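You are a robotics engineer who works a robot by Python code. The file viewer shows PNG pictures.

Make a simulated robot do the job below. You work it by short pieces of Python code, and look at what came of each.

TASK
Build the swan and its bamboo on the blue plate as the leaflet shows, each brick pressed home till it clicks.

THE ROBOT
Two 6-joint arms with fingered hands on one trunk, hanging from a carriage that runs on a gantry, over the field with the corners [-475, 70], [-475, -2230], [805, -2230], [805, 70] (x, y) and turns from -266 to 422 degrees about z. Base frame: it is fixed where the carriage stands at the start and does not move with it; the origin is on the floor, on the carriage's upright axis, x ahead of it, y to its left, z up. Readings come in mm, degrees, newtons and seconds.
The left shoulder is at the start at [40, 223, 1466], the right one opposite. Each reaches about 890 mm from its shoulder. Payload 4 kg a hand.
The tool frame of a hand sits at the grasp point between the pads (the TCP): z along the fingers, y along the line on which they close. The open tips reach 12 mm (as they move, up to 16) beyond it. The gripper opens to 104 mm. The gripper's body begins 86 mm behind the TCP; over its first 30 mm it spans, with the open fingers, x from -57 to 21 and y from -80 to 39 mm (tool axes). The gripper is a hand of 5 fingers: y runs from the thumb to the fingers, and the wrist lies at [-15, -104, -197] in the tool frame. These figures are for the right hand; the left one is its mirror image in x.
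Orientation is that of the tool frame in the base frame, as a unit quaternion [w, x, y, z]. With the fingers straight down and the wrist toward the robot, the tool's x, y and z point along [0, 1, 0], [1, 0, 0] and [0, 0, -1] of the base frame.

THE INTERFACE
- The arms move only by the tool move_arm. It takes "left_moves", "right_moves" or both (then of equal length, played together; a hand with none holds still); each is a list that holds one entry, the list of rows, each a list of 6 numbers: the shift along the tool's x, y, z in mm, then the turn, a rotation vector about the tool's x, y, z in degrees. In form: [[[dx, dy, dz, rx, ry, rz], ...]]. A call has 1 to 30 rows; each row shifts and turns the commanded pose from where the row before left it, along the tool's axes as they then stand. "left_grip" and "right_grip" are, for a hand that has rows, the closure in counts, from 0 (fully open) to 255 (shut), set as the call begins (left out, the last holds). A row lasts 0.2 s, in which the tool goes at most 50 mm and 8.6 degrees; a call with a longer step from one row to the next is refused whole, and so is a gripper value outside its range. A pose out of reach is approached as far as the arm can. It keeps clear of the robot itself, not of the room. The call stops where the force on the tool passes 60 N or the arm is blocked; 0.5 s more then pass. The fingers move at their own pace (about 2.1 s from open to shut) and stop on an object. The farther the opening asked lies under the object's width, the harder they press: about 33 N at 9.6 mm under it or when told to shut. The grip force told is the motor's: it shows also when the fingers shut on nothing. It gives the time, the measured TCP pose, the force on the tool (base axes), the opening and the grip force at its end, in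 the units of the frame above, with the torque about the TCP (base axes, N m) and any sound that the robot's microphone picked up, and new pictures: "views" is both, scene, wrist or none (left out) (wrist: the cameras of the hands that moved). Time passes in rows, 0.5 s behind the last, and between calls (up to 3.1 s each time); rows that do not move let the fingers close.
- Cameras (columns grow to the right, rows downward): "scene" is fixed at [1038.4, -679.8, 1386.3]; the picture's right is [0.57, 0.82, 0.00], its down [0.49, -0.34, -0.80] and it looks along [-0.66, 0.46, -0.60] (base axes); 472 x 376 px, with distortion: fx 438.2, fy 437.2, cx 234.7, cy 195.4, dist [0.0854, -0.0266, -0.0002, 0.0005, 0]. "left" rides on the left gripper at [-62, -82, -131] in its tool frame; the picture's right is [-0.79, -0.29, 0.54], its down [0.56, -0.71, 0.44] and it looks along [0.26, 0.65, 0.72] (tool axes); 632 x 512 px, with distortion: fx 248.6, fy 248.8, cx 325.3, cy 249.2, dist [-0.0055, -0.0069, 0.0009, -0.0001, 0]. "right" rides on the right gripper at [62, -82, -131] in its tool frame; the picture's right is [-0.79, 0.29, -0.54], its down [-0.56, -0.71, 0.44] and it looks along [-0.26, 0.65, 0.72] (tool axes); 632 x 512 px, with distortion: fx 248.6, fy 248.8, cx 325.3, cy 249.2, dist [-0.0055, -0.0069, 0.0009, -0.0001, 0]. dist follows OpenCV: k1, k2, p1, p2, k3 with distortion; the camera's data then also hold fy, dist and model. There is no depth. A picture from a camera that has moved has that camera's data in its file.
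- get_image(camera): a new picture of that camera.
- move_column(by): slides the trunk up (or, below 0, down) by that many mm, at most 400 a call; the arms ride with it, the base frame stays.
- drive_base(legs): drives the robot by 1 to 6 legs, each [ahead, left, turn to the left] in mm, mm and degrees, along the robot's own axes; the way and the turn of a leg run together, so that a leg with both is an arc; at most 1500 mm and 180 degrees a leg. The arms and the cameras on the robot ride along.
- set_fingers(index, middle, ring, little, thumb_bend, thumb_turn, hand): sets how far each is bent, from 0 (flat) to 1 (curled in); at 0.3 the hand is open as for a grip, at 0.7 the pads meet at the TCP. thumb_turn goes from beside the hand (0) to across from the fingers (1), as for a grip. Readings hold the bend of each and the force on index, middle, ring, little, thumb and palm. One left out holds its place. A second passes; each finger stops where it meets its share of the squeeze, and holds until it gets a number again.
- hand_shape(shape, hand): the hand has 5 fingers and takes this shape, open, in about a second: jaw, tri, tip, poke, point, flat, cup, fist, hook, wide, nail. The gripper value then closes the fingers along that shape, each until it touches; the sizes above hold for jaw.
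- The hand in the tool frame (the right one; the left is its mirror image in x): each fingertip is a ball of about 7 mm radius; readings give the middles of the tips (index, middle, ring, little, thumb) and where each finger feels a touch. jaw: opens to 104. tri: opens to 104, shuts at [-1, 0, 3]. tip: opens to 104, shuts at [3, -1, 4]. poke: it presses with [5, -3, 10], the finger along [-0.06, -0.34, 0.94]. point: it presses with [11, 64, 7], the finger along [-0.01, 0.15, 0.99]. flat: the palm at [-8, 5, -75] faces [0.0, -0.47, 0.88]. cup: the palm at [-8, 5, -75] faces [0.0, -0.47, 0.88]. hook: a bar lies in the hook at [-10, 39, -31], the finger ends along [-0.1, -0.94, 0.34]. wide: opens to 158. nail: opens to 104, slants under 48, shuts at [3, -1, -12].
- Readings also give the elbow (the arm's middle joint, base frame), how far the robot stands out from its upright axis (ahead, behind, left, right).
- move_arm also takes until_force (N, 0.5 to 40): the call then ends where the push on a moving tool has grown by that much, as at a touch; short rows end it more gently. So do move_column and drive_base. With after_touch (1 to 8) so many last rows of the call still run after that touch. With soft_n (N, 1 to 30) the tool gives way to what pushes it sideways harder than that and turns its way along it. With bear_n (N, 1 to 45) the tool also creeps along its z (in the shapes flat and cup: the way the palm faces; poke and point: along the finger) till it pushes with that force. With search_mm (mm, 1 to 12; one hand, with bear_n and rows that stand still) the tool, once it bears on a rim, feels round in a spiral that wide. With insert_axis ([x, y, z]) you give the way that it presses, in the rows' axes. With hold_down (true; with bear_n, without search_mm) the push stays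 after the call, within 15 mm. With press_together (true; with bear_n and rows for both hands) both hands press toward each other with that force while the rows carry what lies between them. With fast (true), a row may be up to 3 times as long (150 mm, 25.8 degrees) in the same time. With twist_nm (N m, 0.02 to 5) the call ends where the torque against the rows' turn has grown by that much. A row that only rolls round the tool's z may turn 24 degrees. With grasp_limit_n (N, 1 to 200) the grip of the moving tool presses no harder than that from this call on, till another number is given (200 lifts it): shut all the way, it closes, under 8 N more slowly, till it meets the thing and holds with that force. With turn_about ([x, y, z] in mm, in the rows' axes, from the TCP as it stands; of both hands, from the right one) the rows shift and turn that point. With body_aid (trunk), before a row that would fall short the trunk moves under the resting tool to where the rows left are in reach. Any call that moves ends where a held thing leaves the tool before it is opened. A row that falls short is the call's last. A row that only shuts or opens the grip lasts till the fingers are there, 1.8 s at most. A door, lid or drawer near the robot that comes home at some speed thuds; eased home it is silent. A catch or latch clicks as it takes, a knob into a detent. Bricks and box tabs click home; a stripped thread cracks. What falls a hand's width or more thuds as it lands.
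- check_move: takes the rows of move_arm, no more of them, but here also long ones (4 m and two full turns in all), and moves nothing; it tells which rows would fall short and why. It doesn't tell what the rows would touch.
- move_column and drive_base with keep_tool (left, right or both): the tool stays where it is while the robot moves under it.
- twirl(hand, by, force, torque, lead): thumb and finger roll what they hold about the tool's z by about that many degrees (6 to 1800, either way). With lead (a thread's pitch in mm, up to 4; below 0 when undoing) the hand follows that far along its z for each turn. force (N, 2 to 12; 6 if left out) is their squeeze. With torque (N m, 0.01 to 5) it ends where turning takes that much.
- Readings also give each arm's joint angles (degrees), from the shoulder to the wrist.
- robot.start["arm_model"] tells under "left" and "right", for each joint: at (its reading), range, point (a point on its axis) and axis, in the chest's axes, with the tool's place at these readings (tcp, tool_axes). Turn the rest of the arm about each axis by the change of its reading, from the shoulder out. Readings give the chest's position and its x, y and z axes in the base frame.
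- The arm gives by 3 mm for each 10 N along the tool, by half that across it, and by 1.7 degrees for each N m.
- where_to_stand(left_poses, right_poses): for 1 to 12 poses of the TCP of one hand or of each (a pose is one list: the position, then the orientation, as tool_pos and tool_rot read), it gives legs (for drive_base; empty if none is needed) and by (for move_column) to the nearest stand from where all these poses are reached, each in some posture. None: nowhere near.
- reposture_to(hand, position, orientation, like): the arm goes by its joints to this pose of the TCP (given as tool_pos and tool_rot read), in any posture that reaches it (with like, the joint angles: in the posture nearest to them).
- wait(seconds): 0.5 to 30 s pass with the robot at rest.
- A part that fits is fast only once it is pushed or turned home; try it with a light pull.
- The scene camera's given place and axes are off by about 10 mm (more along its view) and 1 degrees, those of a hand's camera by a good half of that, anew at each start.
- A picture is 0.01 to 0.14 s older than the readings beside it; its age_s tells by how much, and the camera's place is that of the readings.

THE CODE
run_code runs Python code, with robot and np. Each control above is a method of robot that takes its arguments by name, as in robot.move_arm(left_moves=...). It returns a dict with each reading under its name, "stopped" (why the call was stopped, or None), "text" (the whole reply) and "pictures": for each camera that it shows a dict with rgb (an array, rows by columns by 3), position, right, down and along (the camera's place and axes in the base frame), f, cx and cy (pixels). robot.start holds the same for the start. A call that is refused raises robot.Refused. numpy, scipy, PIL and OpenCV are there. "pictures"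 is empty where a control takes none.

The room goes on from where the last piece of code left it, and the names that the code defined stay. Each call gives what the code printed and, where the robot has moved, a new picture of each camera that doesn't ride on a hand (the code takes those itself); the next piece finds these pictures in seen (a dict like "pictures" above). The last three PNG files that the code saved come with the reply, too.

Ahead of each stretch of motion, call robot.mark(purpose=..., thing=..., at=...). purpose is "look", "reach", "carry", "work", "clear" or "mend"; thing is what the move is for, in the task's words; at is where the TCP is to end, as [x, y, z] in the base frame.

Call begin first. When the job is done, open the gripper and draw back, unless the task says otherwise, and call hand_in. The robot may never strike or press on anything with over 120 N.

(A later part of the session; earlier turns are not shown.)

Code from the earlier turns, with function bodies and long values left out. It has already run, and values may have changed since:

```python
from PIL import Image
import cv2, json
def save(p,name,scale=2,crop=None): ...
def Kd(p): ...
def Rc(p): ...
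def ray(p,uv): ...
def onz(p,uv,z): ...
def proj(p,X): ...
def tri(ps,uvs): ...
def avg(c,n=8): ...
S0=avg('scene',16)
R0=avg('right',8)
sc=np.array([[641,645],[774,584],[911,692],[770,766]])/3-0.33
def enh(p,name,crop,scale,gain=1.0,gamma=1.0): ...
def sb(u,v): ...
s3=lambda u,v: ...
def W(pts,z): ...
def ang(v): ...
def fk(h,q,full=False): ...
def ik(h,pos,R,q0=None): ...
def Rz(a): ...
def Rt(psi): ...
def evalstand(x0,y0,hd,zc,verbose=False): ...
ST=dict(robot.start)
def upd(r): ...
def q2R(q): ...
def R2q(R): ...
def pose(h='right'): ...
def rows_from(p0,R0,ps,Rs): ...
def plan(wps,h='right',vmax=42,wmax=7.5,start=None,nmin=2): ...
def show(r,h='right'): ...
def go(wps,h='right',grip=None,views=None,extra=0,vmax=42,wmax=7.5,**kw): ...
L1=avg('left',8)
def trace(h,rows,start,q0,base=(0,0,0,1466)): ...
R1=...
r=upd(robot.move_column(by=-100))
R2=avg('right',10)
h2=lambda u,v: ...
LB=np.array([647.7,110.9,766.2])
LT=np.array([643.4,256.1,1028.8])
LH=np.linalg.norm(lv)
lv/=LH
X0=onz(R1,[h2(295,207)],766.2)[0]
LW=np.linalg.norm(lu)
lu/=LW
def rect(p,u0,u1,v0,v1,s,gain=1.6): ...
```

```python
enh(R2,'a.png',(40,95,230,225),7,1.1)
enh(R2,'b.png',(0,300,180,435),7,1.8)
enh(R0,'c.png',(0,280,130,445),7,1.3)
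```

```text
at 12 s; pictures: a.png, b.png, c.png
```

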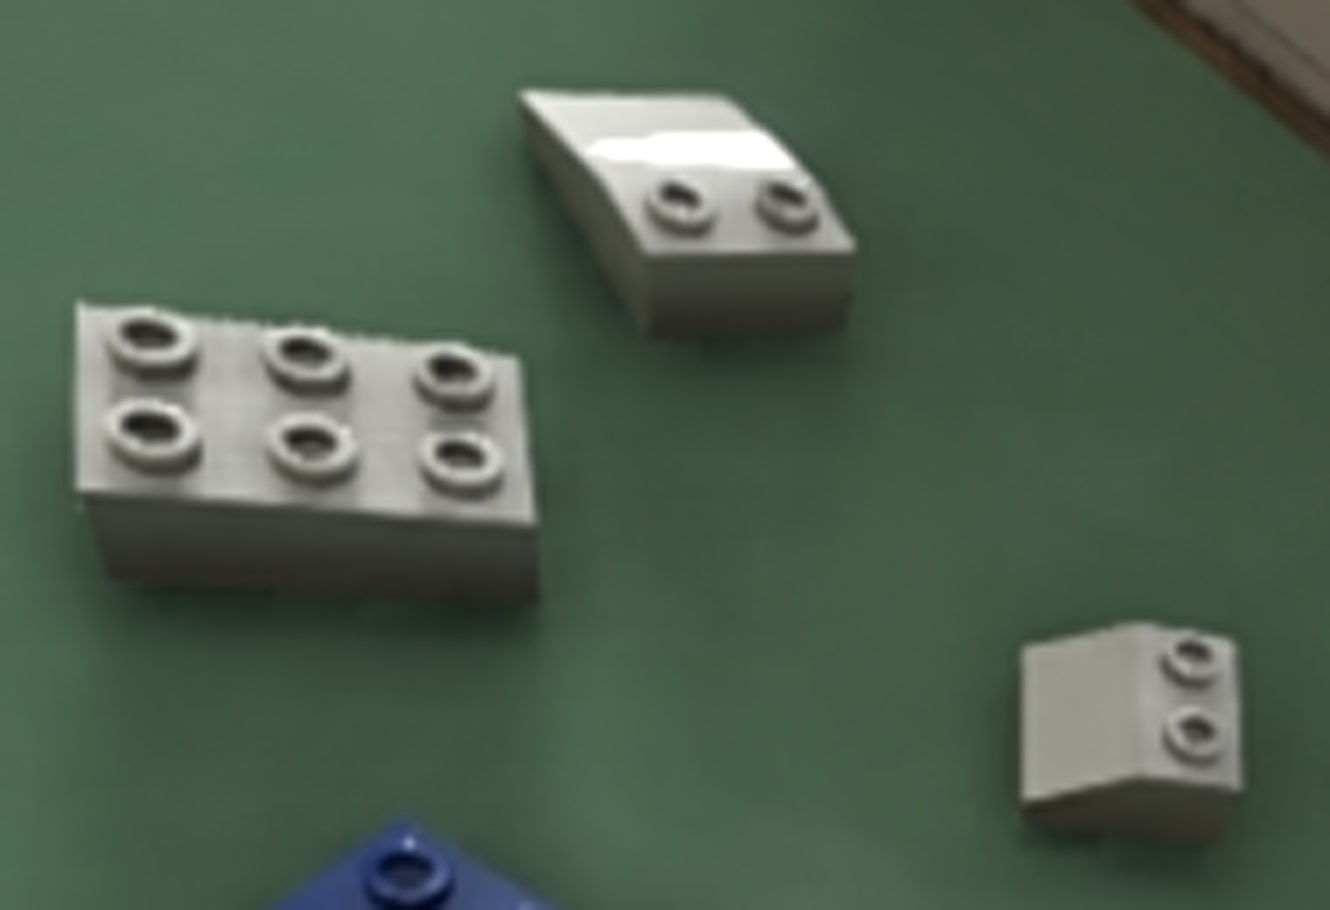

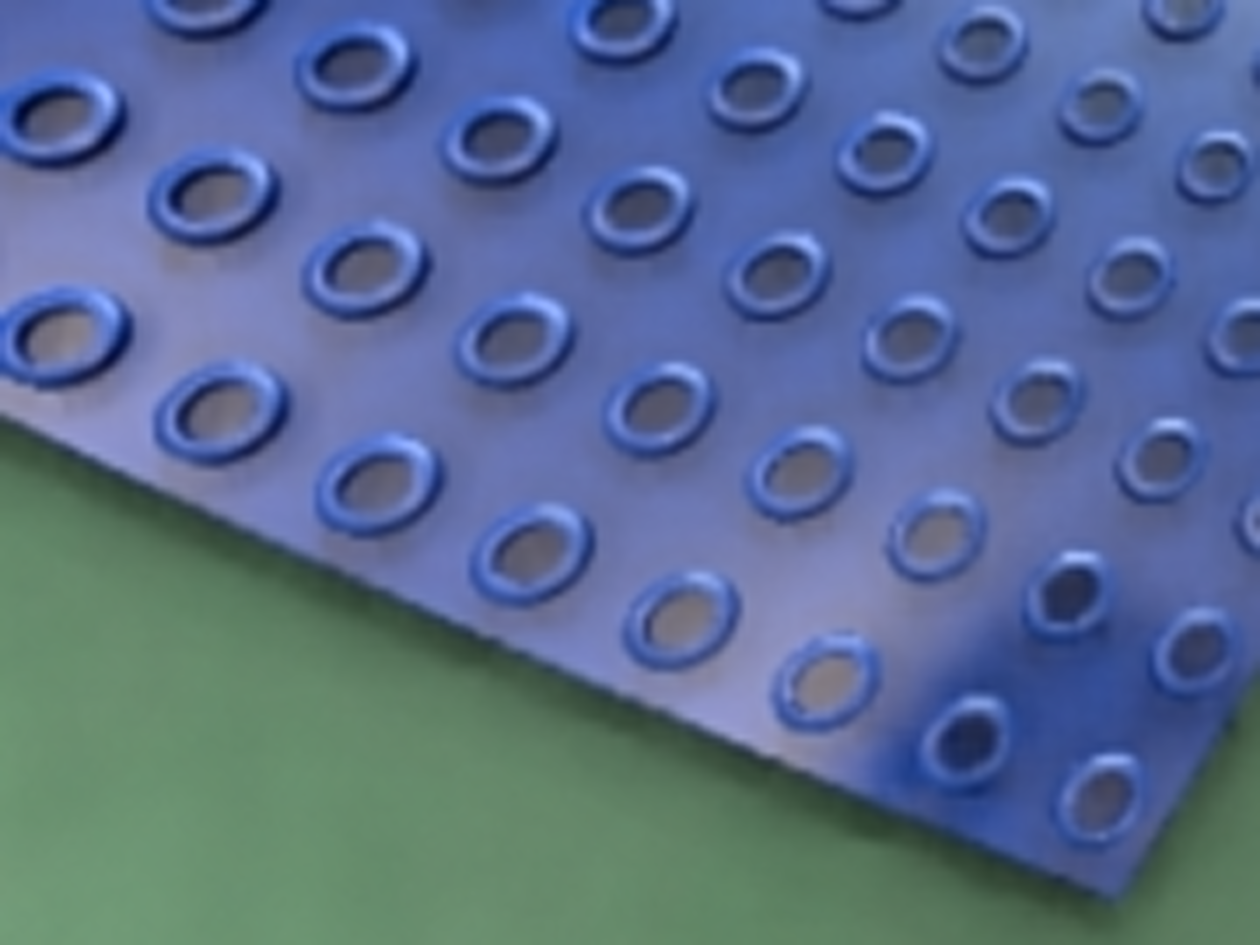

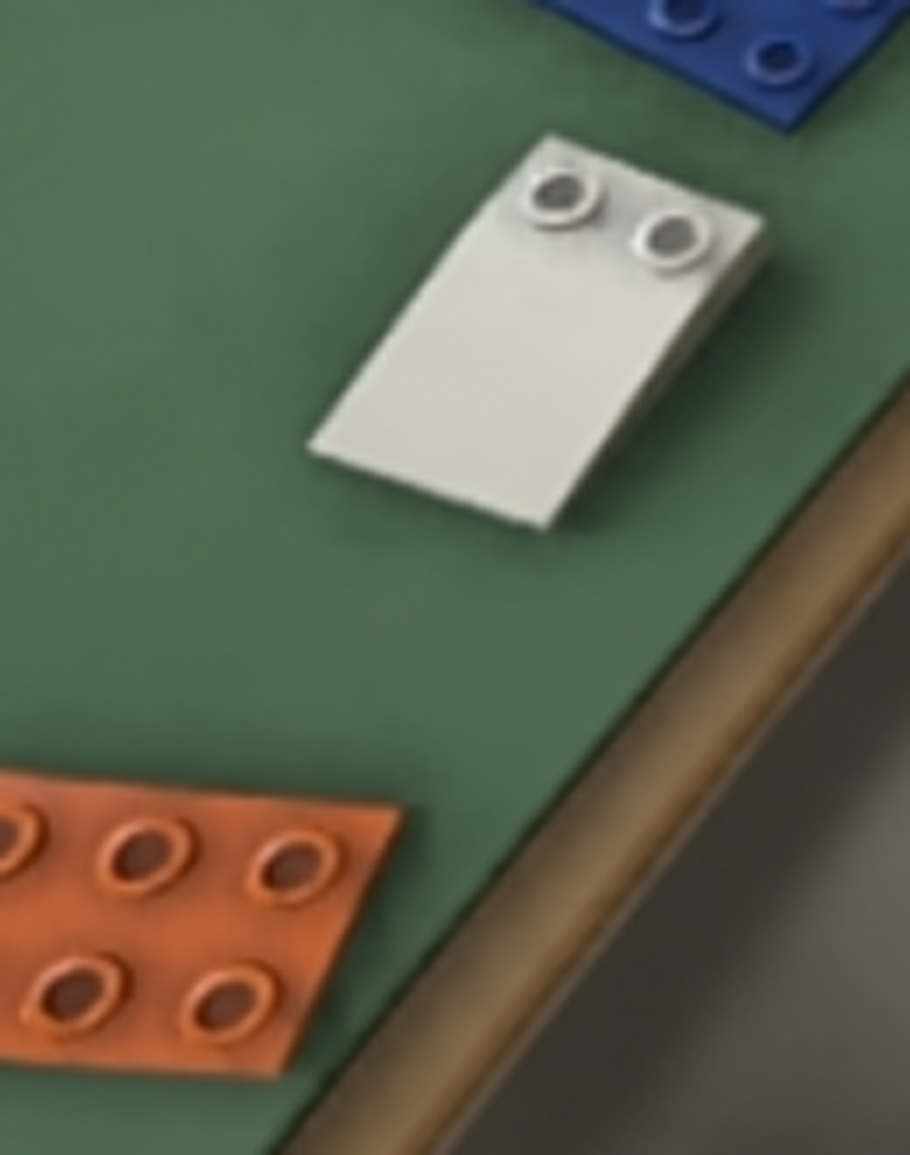

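```python
lib=r'''
import numpy as np, cv2
from scipy.spatial.transform import Rotation as Rot
from scipy.optimize import least_squares
from scipy.ndimage import map_coordinates, gaussian_filter
G=dict(H=19.2,SH=3.6,RO=4.7,RI=2.9,LIP=5.0,PL=6.4,GAP=0.1)
def seg(a,b,step=2.0,m=1.5):
    a=np.array(a,float);b=np.array(b,float);L=np.linalg.norm(b-a);t=(b-a)/L
    s=np.linspace(m,L-m,max(1,int((L-2*m)/step)+1)); return a+s[:,None]*t,np.tile(t,(len(s),1))
def circ(c,r,n):
    a=(np.arange(n)+.5)*2*np.pi/n
    return np.array(c)+r*np.c_[np.cos(a),np.sin(a),0*a],np.c_[-np.sin(a),np.cos(a),0*a]
def prism(c,r,z0,z1,n=12):
    a=np.arange(n)*2*np.pi/n; N=np.c_[np.cos(a),np.sin(a),0*a]
    return np.r_[N,[[0,0,1],[0,0,-1]]],np.r_[N[:,:2]@np.array(c[:2])+r,z1,-z0]
def model(kind,nx,ny,h=None,nst=14):
    """origin: middle of the underside; slope falls toward -x"""
    h=h or (G['PL'] if kind=='plate' else G['H']); a=nx*8-G['GAP']; b=ny*8-G['GAP']; E=[];K=[];sol=[]
    def add(e,k): E.append(e);K.extend([k]*len(e[0]))
    studs=[((i-(nx-1)/2)*16,(j-(ny-1)/2)*16) for i in range(nx) for j in range(ny) if kind!='slope' or i==nx-1]
    if kind=='round':
        add(circ((0,0,h),a,40),0); add(circ((0,0,0),a,40),1); sol.append(prism((0,0),a-.1,0,h,32))
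    else:
        prof=[(-a,0),(a,0),(a,h),(-a,h)] if kind!='slope' else [(-a,0),(a,0),(a,h),(a-16,h),(-a,G['LIP'])]
        N=[[0,1,0],[0,-1,0]];D=[b,b]
        for i in range(len(prof)):
            p,q=prof[i],prof[(i+1)%len(prof)]
            for y in (-b,b): add(seg((p[0],y,p[1]),(q[0],y,q[1])),1 if p[1]==q[1]==0 else 0)
            add(seg((p[0],-b,p[1]),(p[0],b,p[1])),1 if p[1]==0 else 0)
            n=np.array([q[1]-p[1],0,-(q[0]-p[0])],float);n/=np.linalg.norm(n);N.append(n);D.append(n@[p[0],0,p[1]])
        sol.append((np.array(N,float),np.array(D)))
    for s in studs:
        add(circ((s[0],s[1],h+G['SH']),G['RO'],nst),2); add(circ((s[0],s[1],h+G['SH']),G['RI'],nst),3)
        if nx<8: sol.append(prism(s,G['RO']-.2,h,h+G['SH']))
    return dict(P=np.concatenate([e[0] for e in E]),T=np.concatenate([e[1] for e in E]),K=np.array(K),sol=sol,studs=np.array([(s[0],s[1],h+G['SH']) for s in studs]))
def hidden(o,X,sols,eps=.25):
    d=X-o; hid=np.zeros(len(X),bool)
    for N,D in sols:
        den=d@N.T; num=(D-eps)-N@o
        with np.errstate(divide='ignore',invalid='ignore'): t=num/den
        t0=np.where(den<0,t,-1e9).max(1); t1=np.where(den>0,t,1e9).min(1)
        hid|=(t0<t1)&(t0<1)&(t1>0)
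    return hid
def wsol(m,t,R): return [(N@R.T,D+(N@R.T)@t) for N,D in m['sol']]
'''
exec(lib)
def pproj(p,X):
    Xc=(np.asarray(X,float).reshape(-1,3)-p['position'])@Rc(p); x=Xc[:,0]/Xc[:,2]; y=Xc[:,1]/Xc[:,2]
    k1,k2,p1,p2,k3=p['dist']; r2=x*x+y*y; f=1+k1*r2+k2*r2*r2
    return np.c_[p['f']*(x*f+2*p1*x*y+p2*(r2+2*x*x))+p['cx'],p['fy']*(y*f+p1*(r2+2*y*y)+2*p2*x*y)+p['cy']]
def prep(p):
    if 'g' not in p:
        a=p['f32'] if 'f32' in p else p['rgb'].astype(np.float32)
        p['g']=np.stack([gaussian_filter(np.sqrt(a[...,c])*16,.5) for c in range(3)])
    return p['g']
def measure(p,m,t,R,rng,occ=(),mask=None,kinds=(0,1,2,3),thr=2.0):
    X=m['P']@R.T+t; T=m['T']@R.T
    ok=~hidden(p['position'],X,wsol(m,t,R)+list(occ))&np.isin(m['K'],kinds)
    uv=pproj(p,X); tt=pproj(p,X+.1*T)-uv; n=np.c_[-tt[:,1],tt[:,0]]; n/=np.linalg.norm(n,axis=1,keepdims=True)+1e-12
    g=prep(p); H,Wd=g.shape[1:]
    ok&=(uv[:,0]>3)&(uv[:,0]<Wd-4)&(uv[:,1]>3)&(uv[:,1]<H-4)
    if mask is not None: ok&=~mask[np.clip(uv[:,1].round().astype(int),0,H-1),np.clip(uv[:,0].round().astype(int),0,Wd-1)]
    i=np.where(ok)[0]; s=np.arange(-rng-.5,rng+.51,.125)
    pts=uv[i,None,:]+s[None,:,None]*n[i,None,:]
    if 'gs' not in p:
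        from scipy.ndimage import spline_filter
        p['gs']=[spline_filter(g[c],3) for c in range(3)]
    v=np.stack([map_coordinates(p['gs'][c],[pts[...,1],pts[...,0]],order=3,prefilter=False,mode='nearest') for c in range(3)])
    d=np.sqrt(((v[...,8:]-v[...,:-8])**2).mean(0)); sc=s[4:-4]
    pk=np.zeros_like(d,bool); pk[:,1:-1]=(d[:,1:-1]>=d[:,2:])&(d[:,1:-1]>=d[:,:-2])
    sco=np.where(pk,d*np.exp(-.5*(sc/(rng*.7))**2),0); j=sco.argmax(1); st=d[np.arange(len(i)),j]
    k=(sco.max(1)>0)&(st>thr); i=i[k]
    return dict(i=i,uv=uv[i]+sc[j[k]][:,None]*n[i],n=n[i],w=np.clip(st[k]/12,.2,1))
def fit(ps,m,t,R,dof='xyzw',rngs=(4,3,2,1.5,1.2,1.2),occ=(),masks=None,kinds=(0,1,2,3),prior=None,verbose=True):
    if isinstance(ps,dict): ps=[ps]; masks=[masks]
    masks=masks or [None]*len(ps); idx=['xyzuvw'.index(c) for c in dof]; t=np.array(t,float); t00=t.copy(); R00=R.copy()
    for rng in rngs:
        M=[measure(p,m,t,R,rng,occ,k,kinds if rng<2.5 else [q for q in kinds if q<2] or kinds) for p,k in zip(ps,masks)]
        def ap(x):
            z=np.zeros(6); z[idx]=x; return t+z[:3],Rot.from_rotvec(z[3:],degrees=True).as_matrix()@R
        def f(x):
            tt,RR=ap(x)
            r=[((pproj(p,m['P'][q['i']]@RR.T+tt)-q['uv'])*q['n']).sum(1)*q['w'] for p,q in zip(ps,M)]
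            if prior is not None: r.append(np.r_[tt-t00,Rot.from_matrix(RR@R00.T).as_rotvec(degrees=True)]*np.array(prior))
            return np.concatenate(r)
        s=least_squares(f,np.zeros(len(idx)),loss='cauchy',f_scale=max(.35,rng/4)); t,R=ap(s.x)
    if verbose: print('fit',np.round(t,2).tolist(),'yaw %.2f'%ang(R[:,0]),'tilt',np.round(np.degrees(R[:2,2]),1).tolist(),'n',len(s.fun),'med %.2f'%np.median(abs(s.fun)))
    return t,R,M
def overlay(p,objs,name=None,scale=6,crop=None,gain=1.2,occ=(),pad=14,gamma=.85):
    sols=list(occ)+[s for m,t,R in objs for s in wsol(m,t,R)]
    U=[]
    for m,t,R in objs:
        X=m['P']@R.T+t; U.append(pproj(p,X)[~hidden(p['position'],X,sols)])
    A=np.concatenate(U); a=p['f32'] if 'f32' in p else p['rgb'].astype(np.float32)
    if crop is None: crop=(max(0,int(A[:,0].min())-pad),max(0,int(A[:,1].min())-pad),min(a.shape[1],int(A[:,0].max())+pad),min(a.shape[0],int(A[:,1].max())+pad))
    a=cv2.resize(a[crop[1]:crop[3],crop[0]:crop[2]],None,fx=scale,fy=scale,interpolation=cv2.INTER_CUBIC)
    a=np.ascontiguousarray((np.clip(a*gain/255,0,1)**gamma*255).astype(np.uint8))
    for k,u in enumerate(U):
        for x,y in (u-crop[:2]+.5)*scale-.5: cv2.circle(a,(int(round(x)),int(round(y))),1,[(255,0,0),(255,255,0),(0,255,255),(255,0,255)][k%4],-1)
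    if name: Image.fromarray(a).save(name)
    return a
def pnp(p,X,uv,t,R,dof='xyzw'):
    idx=['xyzuvw'.index(c) for c in dof]
    def ap(x):
        z=np.zeros(6); z[idx]=x; return np.array(t,float)+z[:3],Rot.from_rotvec(z[3:],degrees=True).as_matrix()@R
    s=least_squares(lambda x:(pproj(p,np.array(X,float)@ap(x)[1].T+ap(x)[0])-np.array(uv)).ravel(),np.zeros(len(idx))); return ap(s.x)
BP=model('plate',10,8,h=3.2,nst=10)
cor=np.array([[-80,-64,3.2],[-80,64,3.2],[80,64,3.2],[80,-64,3.2]])
FP={}
for nm,p,ii,uv in [('R0',R0,[0,1,2,3],[(228,595),(2,476),(233,329),(389,430)]),('R1',R1,[0,1,2,3],[(-3,705),(212,512),(438,637),(308,841)]),('R2',R2,[1,2,3],[(195,426),(480,595),(319,857)])]:
    t,R=pnp(p,cor[ii],[h2(*x) for x in uv],(472,-225,767),np.eye(3))
    FP[nm]=fit(p,BP,t,R,'xyzuvw',rngs=(3,2,1.5,1.2,1,1),kinds=(0,2,3))
t,R=pnp(S0,cor,sc,(472,-225,767),np.eye(3)); FP['S0']=fit(S0,BP,t,R,'xyzw',rngs=(2,1.5,1),kinds=(0,))
overlay(R2,[(BP,)+FP['R2'][:2]],'a.png',5,gain=1.6); overlay(R0,[(BP,)+FP['R0'][:2]],'b.png',6,gain=1.8);
```

```text
fit [470.01, -224.53, 777.81] yaw 0.15 tilt [-0.0, -0.3] n 1658 med 0.13
fit [465.4, -233.63, 777.92] yaw 0.13 tilt [0.1, 0.6] n 1719 med 0.15
fit [466.66, -232.5, 776.79] yaw 0.22 tilt [0.1, -0.1] n 1648 med 0.16
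fit [461.85, -220.19, 757.98] yaw 0.35 tilt [0.0, 0.0] n 285 med 0.11
at 12 s; pictures: a.png, b.png
```

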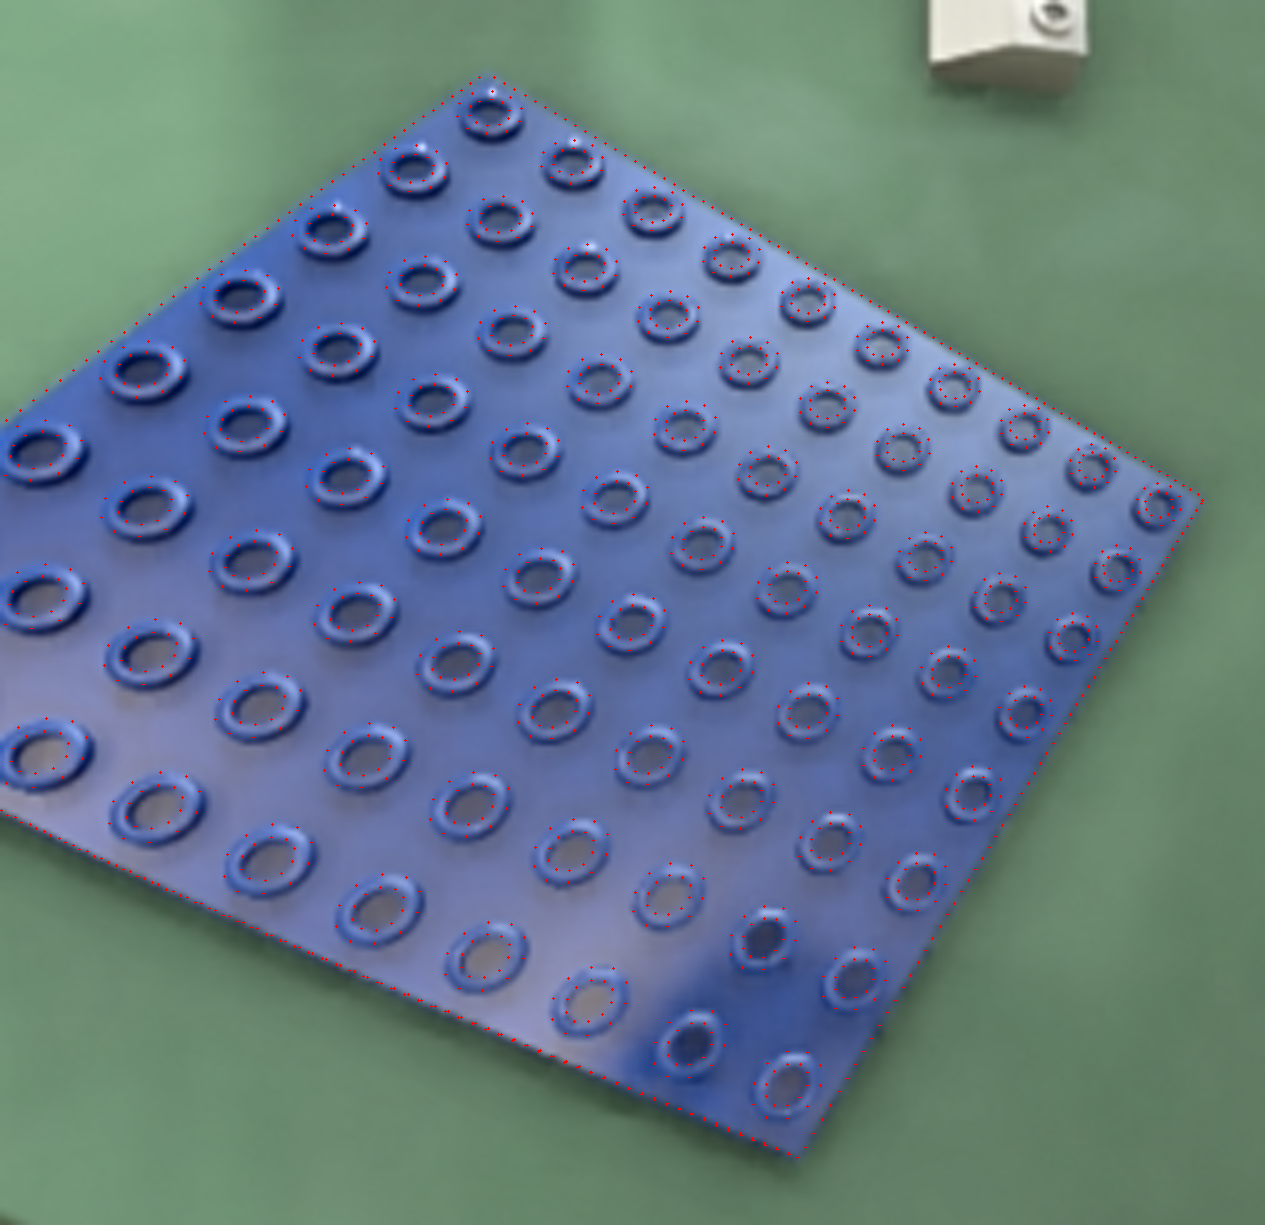

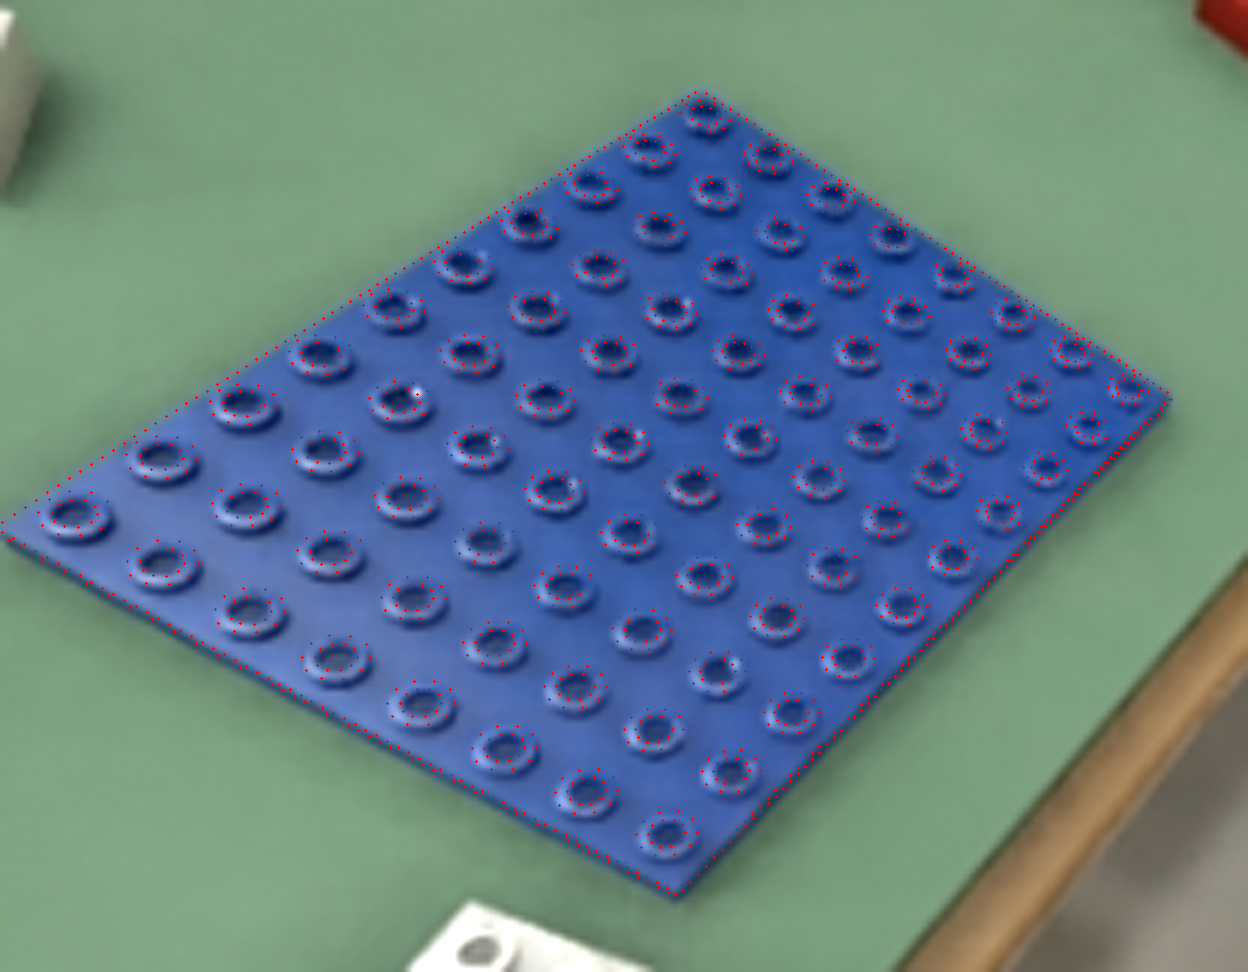

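```python
def tipsW(h='right'):
    p,R=pose(h); return np.array(ST[h+'_fingertips'])@R.T+p
def drawtips(p,tips,crop,name,scale=7,gain=1.6,r=7):
    a=cv2.resize(p['f32'][crop[1]:crop[3],crop[0]:crop[2]],None,fx=scale,fy=scale,interpolation=cv2.INTER_CUBIC)
    a=np.ascontiguousarray((np.clip(a*gain/255,0,1)**.8*255).astype(np.uint8))
    for c in tips:
        v=c-p['position']; v/=np.linalg.norm(v); e1=np.cross(v,[0.1,0.2,1]); e1/=np.linalg.norm(e1); e2=np.cross(v,e1)
        th=np.linspace(0,6.28,40); X=np.r_[[c],c+r*(np.cos(th)[:,None]*e1+np.sin(th)[:,None]*e2)]
        for x,y in (pproj(p,X)-crop[:2]+.5)*scale-.5: cv2.circle(a,(int(round(x)),int(round(y))),2,(255,0,0),-1)
    if name: Image.fromarray(a).save(name)
    return a
drawtips(R2,tipsW(),(310,190,410,280),'a.png',10); drawtips(R2,tipsW(),(260,345,350,440),'b.png',10)
def box(nx,ny,h): a,b=nx*8,ny*8; return np.array([[-a,-b,h],[a,-b,h],[a,b,h],[-a,b,h]],float)
za=lambda u,v:[40+(u+.5)/7-.5,95+(v+.5)/7-.5]
t,R=pnp(R2,box(3,2,19.2),[za(78,490),za(540,523),za(520,357),za(78,302)],(351,-129,777),Rz(49))
for SH in [3.2,3.8,4.4,5.0]:
    G['SH']=SH; m=model('brick',3,2); print(SH,end=' '); t1,R1_,M=fit(R2,m,t,R,'xyzw',rngs=(2,1.5,1,1,1))
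G['SH']=4.4; m=model('brick',3,2); t1,R1_,M=fit(R2,m,t,R,'xyzw',rngs=(2,1.5,1,1,1))
overlay(R2,[(m,t1,R1_)],'c.png',14,gain=1.1);
```

```text
3.2 fit [341.68, -131.29, 774.03] yaw 44.27 tilt [0.0, 0.0] n 294 med 0.24
3.8 fit [341.89, -131.48, 773.89] yaw 44.23 tilt [0.0, 0.0] n 292 med 0.24
4.4 fit [341.93, -131.53, 773.67] yaw 44.26 tilt [0.0, 0.0] n 294 med 0.25
5.0 fit [341.9, -131.51, 773.33] yaw 44.27 tilt [0.0, 0.0] n 292 med 0.25
fit [341.93, -131.53, 773.67] yaw 44.26 tilt [0.0, 0.0] n 294 med 0.25
at 12 s; pictures: a.png, b.png, c.png
```

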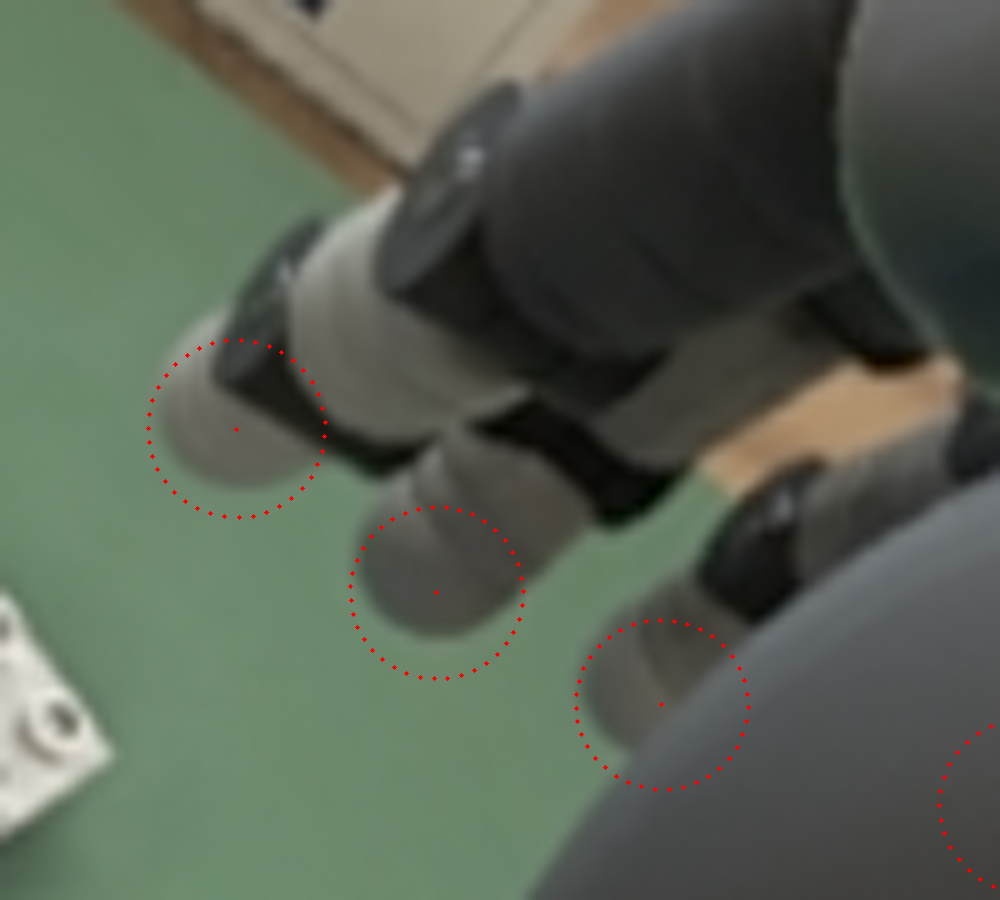

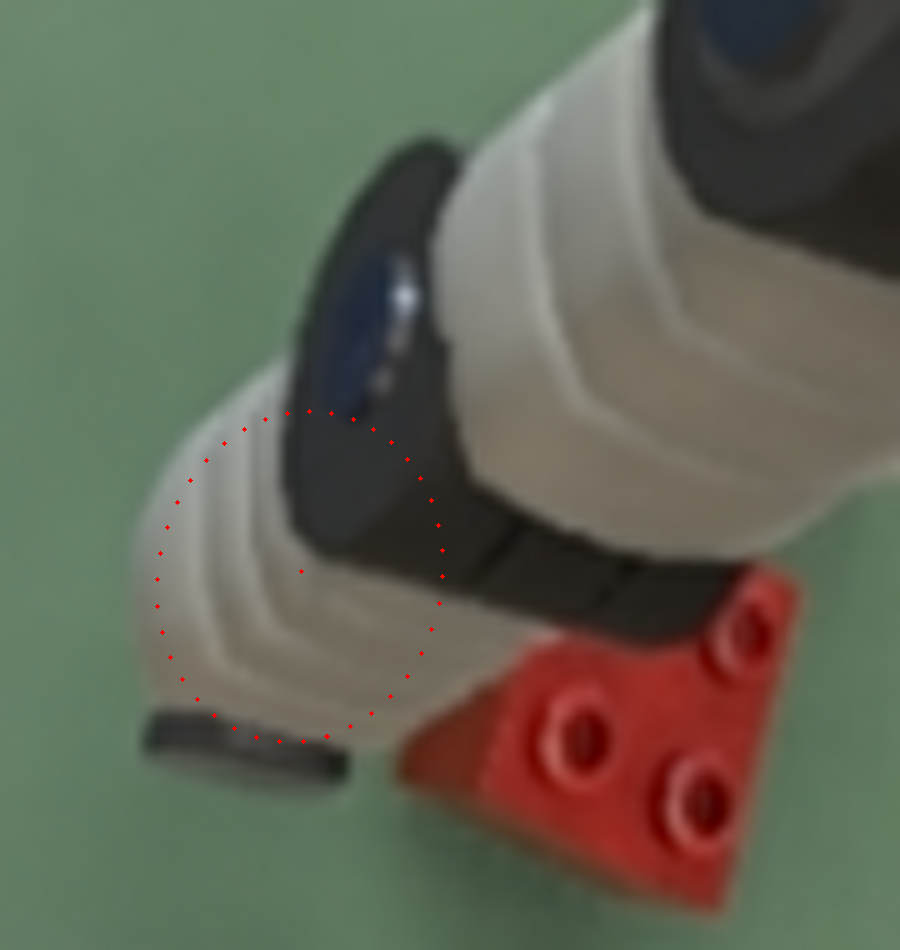

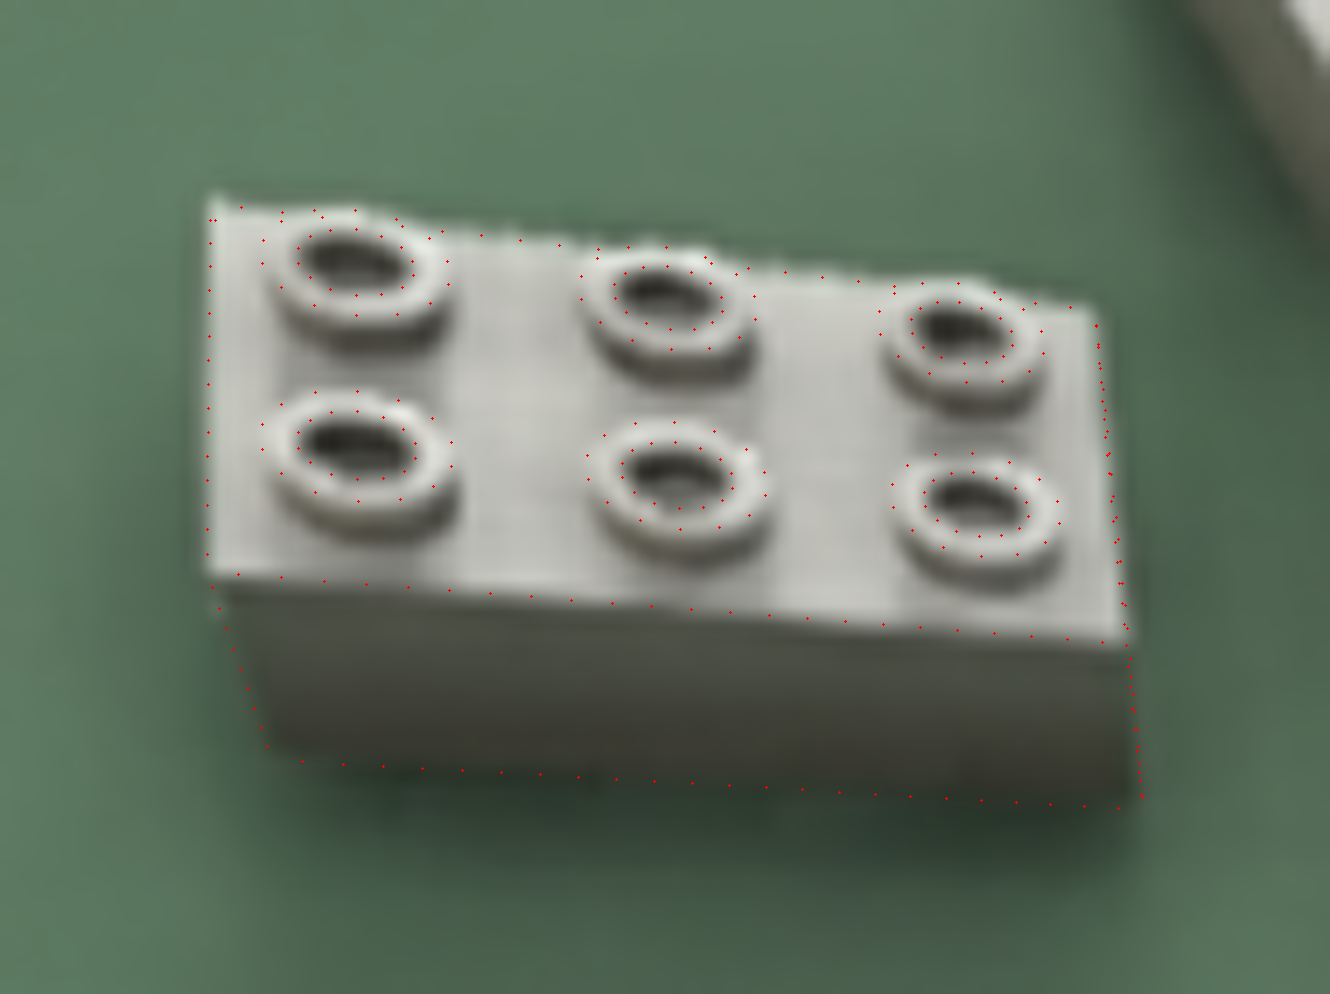

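```python
G['SH']=3.8
robot.mark(purpose='reach',thing='first white 2x3 brick',at=[343,-131,826])
r=upd(robot.hand_shape(shape='tri',hand='right')); print(ST['right_fingertips'],ST['right_width'])
r=go([((420,-150,890),Rt(122)),((343,-131,826),Rt(134.5))],grip=105,extra=1)
print(ST['right_fingertips'],ST['right_joint angles'],ST['chest position'])
def snap(n=6,name='r.png'):
    p=avg('right',n); p['tcp']=pose(); p['tips']=np.array(ST['right_fingertips']); 
    if name: enh(p,name,(0,0,632,512),2,1.25)
    return p
R3=snap()
```

```text
[[11.5, 58.1, 3.2], [-10.4, 57.9, 4.4], [-25.8, -7.4, -52.0], [-41.4, -10.3, -55.8], [-0.3, -59.0, 1.9]] 103.7
t 15.4 stopped None | pos [ 343.2 -130.7  823.8] psi 134.41 zax [0.003, -0.001, -1.0] F [0.8, 0.2, 0.2] T [-0.02, -0.02, -0.02] w 62.9 gf 0.1 ff [0.1, 0.0, 0.0, 0.0, 0.0, 0.0]
   > right joints allow a turn about the tool's z of: [40.0, -100.0]
   > stops so far: 1
[[9.2, 37.6, 4.1], [-10.1, 38.1, 4.3], [-26.2, -6.7, -55.5], [-42.4, -10.3, -62.5], [0.0, -39.2, 2.8]] [3.2, 1.7, 0.0, 96.7, 27.5, -73.3, -45.6] [139.0, -599.6, 1367.6]
at 16 s; pictures: scene, r.png
```

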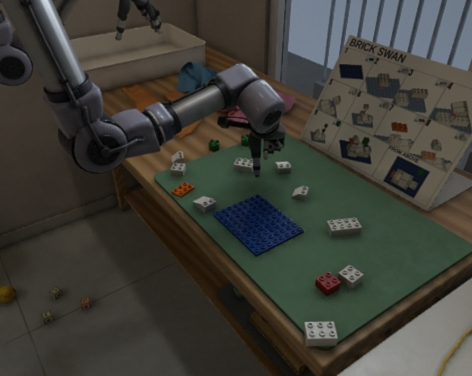

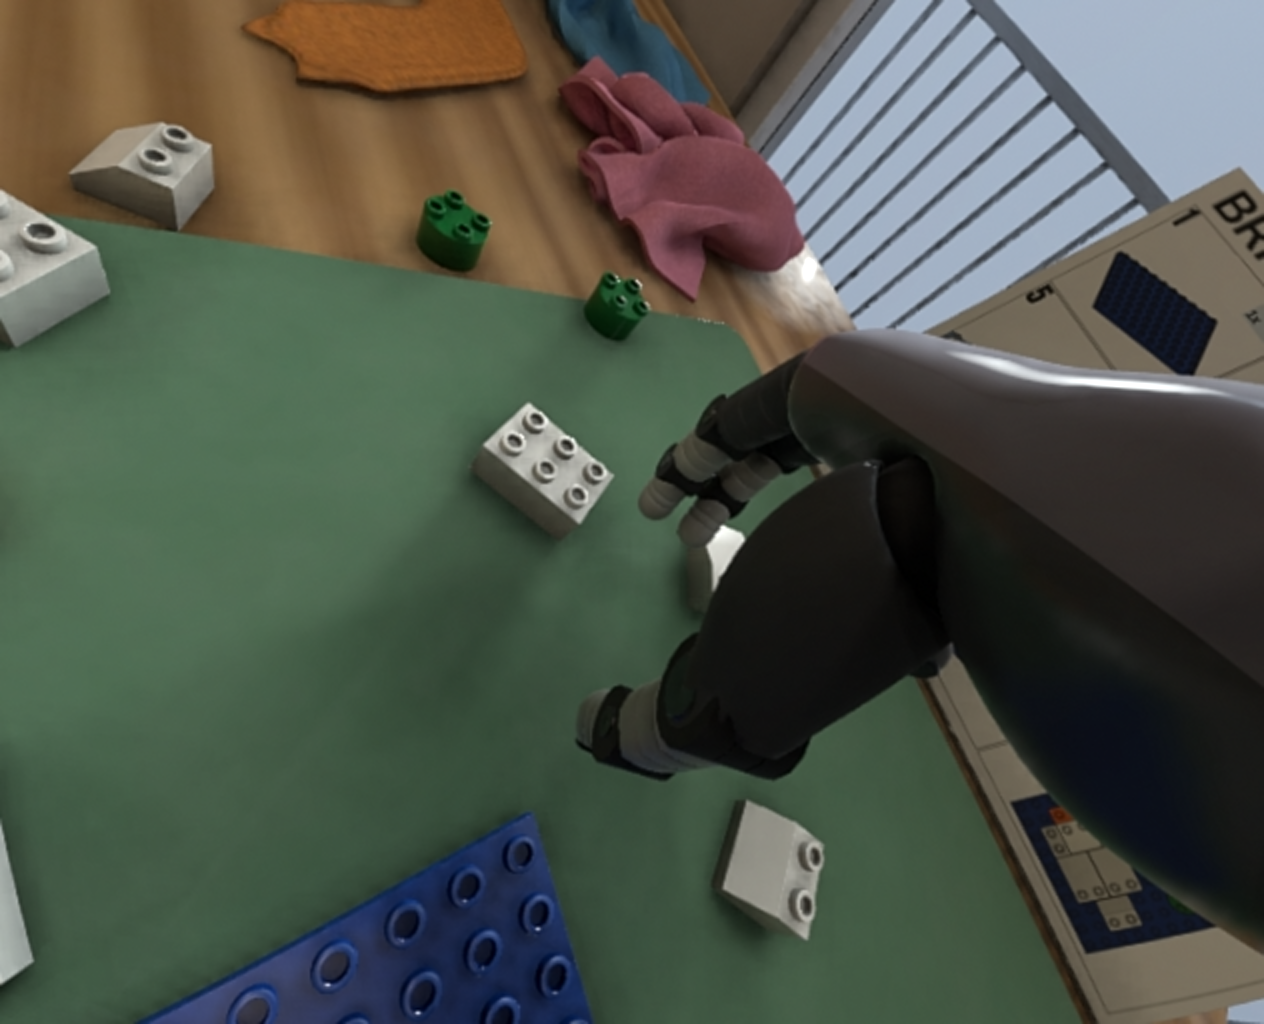

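```python
M23=model('brick',3,2); BP=model('plate',10,8,h=3.2,nst=10)
t,R=pnp(R3,box(3,2,19.2),[h2(*x) for x in [(482,445),(577,525),(615,476),(530,403)]],(343,-131,772),Rz(44))
tA,RA,_=fit(R3,M23,t,R,'xyzw',rngs=(2,1.5,1,1,1))
st=lambda i,j:[(i-4.5)*16,(j-3.5)*16,3.2+G['SH']]
t,R=pnp(R3,[st(0,7),st(0,6),st(0,5),st(0,4),st(1,7),st(1,6),st(2,7)],[h2(*x) for x in [(519,853),(465,886),(404,923),(333,966),(536,912),(482,951),(554,975)]],(467,-230,775),np.eye(3))
tP,RP,_=fit(R3,BP,t,R,'xyzw',rngs=(2,1.5,1,1,1),kinds=(0,2,3))
drawtips(R3,tipsW(),(300,210,400,300),'a.png',10)
overlay(R3,[(M23,tA,RA)],'b.png',12); overlay(R3,[(BP,tP,RP)],'c.png',6,crop=(90,395,310,512),gain=1.8);
```

```text
fit [275.72, -131.23, 774.32] yaw 37.55 tilt [0.0, 0.0] n 280 med 0.25
fit [471.57, -235.82, 776.03] yaw 0.13 tilt [0.0, 0.0] n 264 med 0.16
at 16 s; pictures: a.png, b.png, c.png
```

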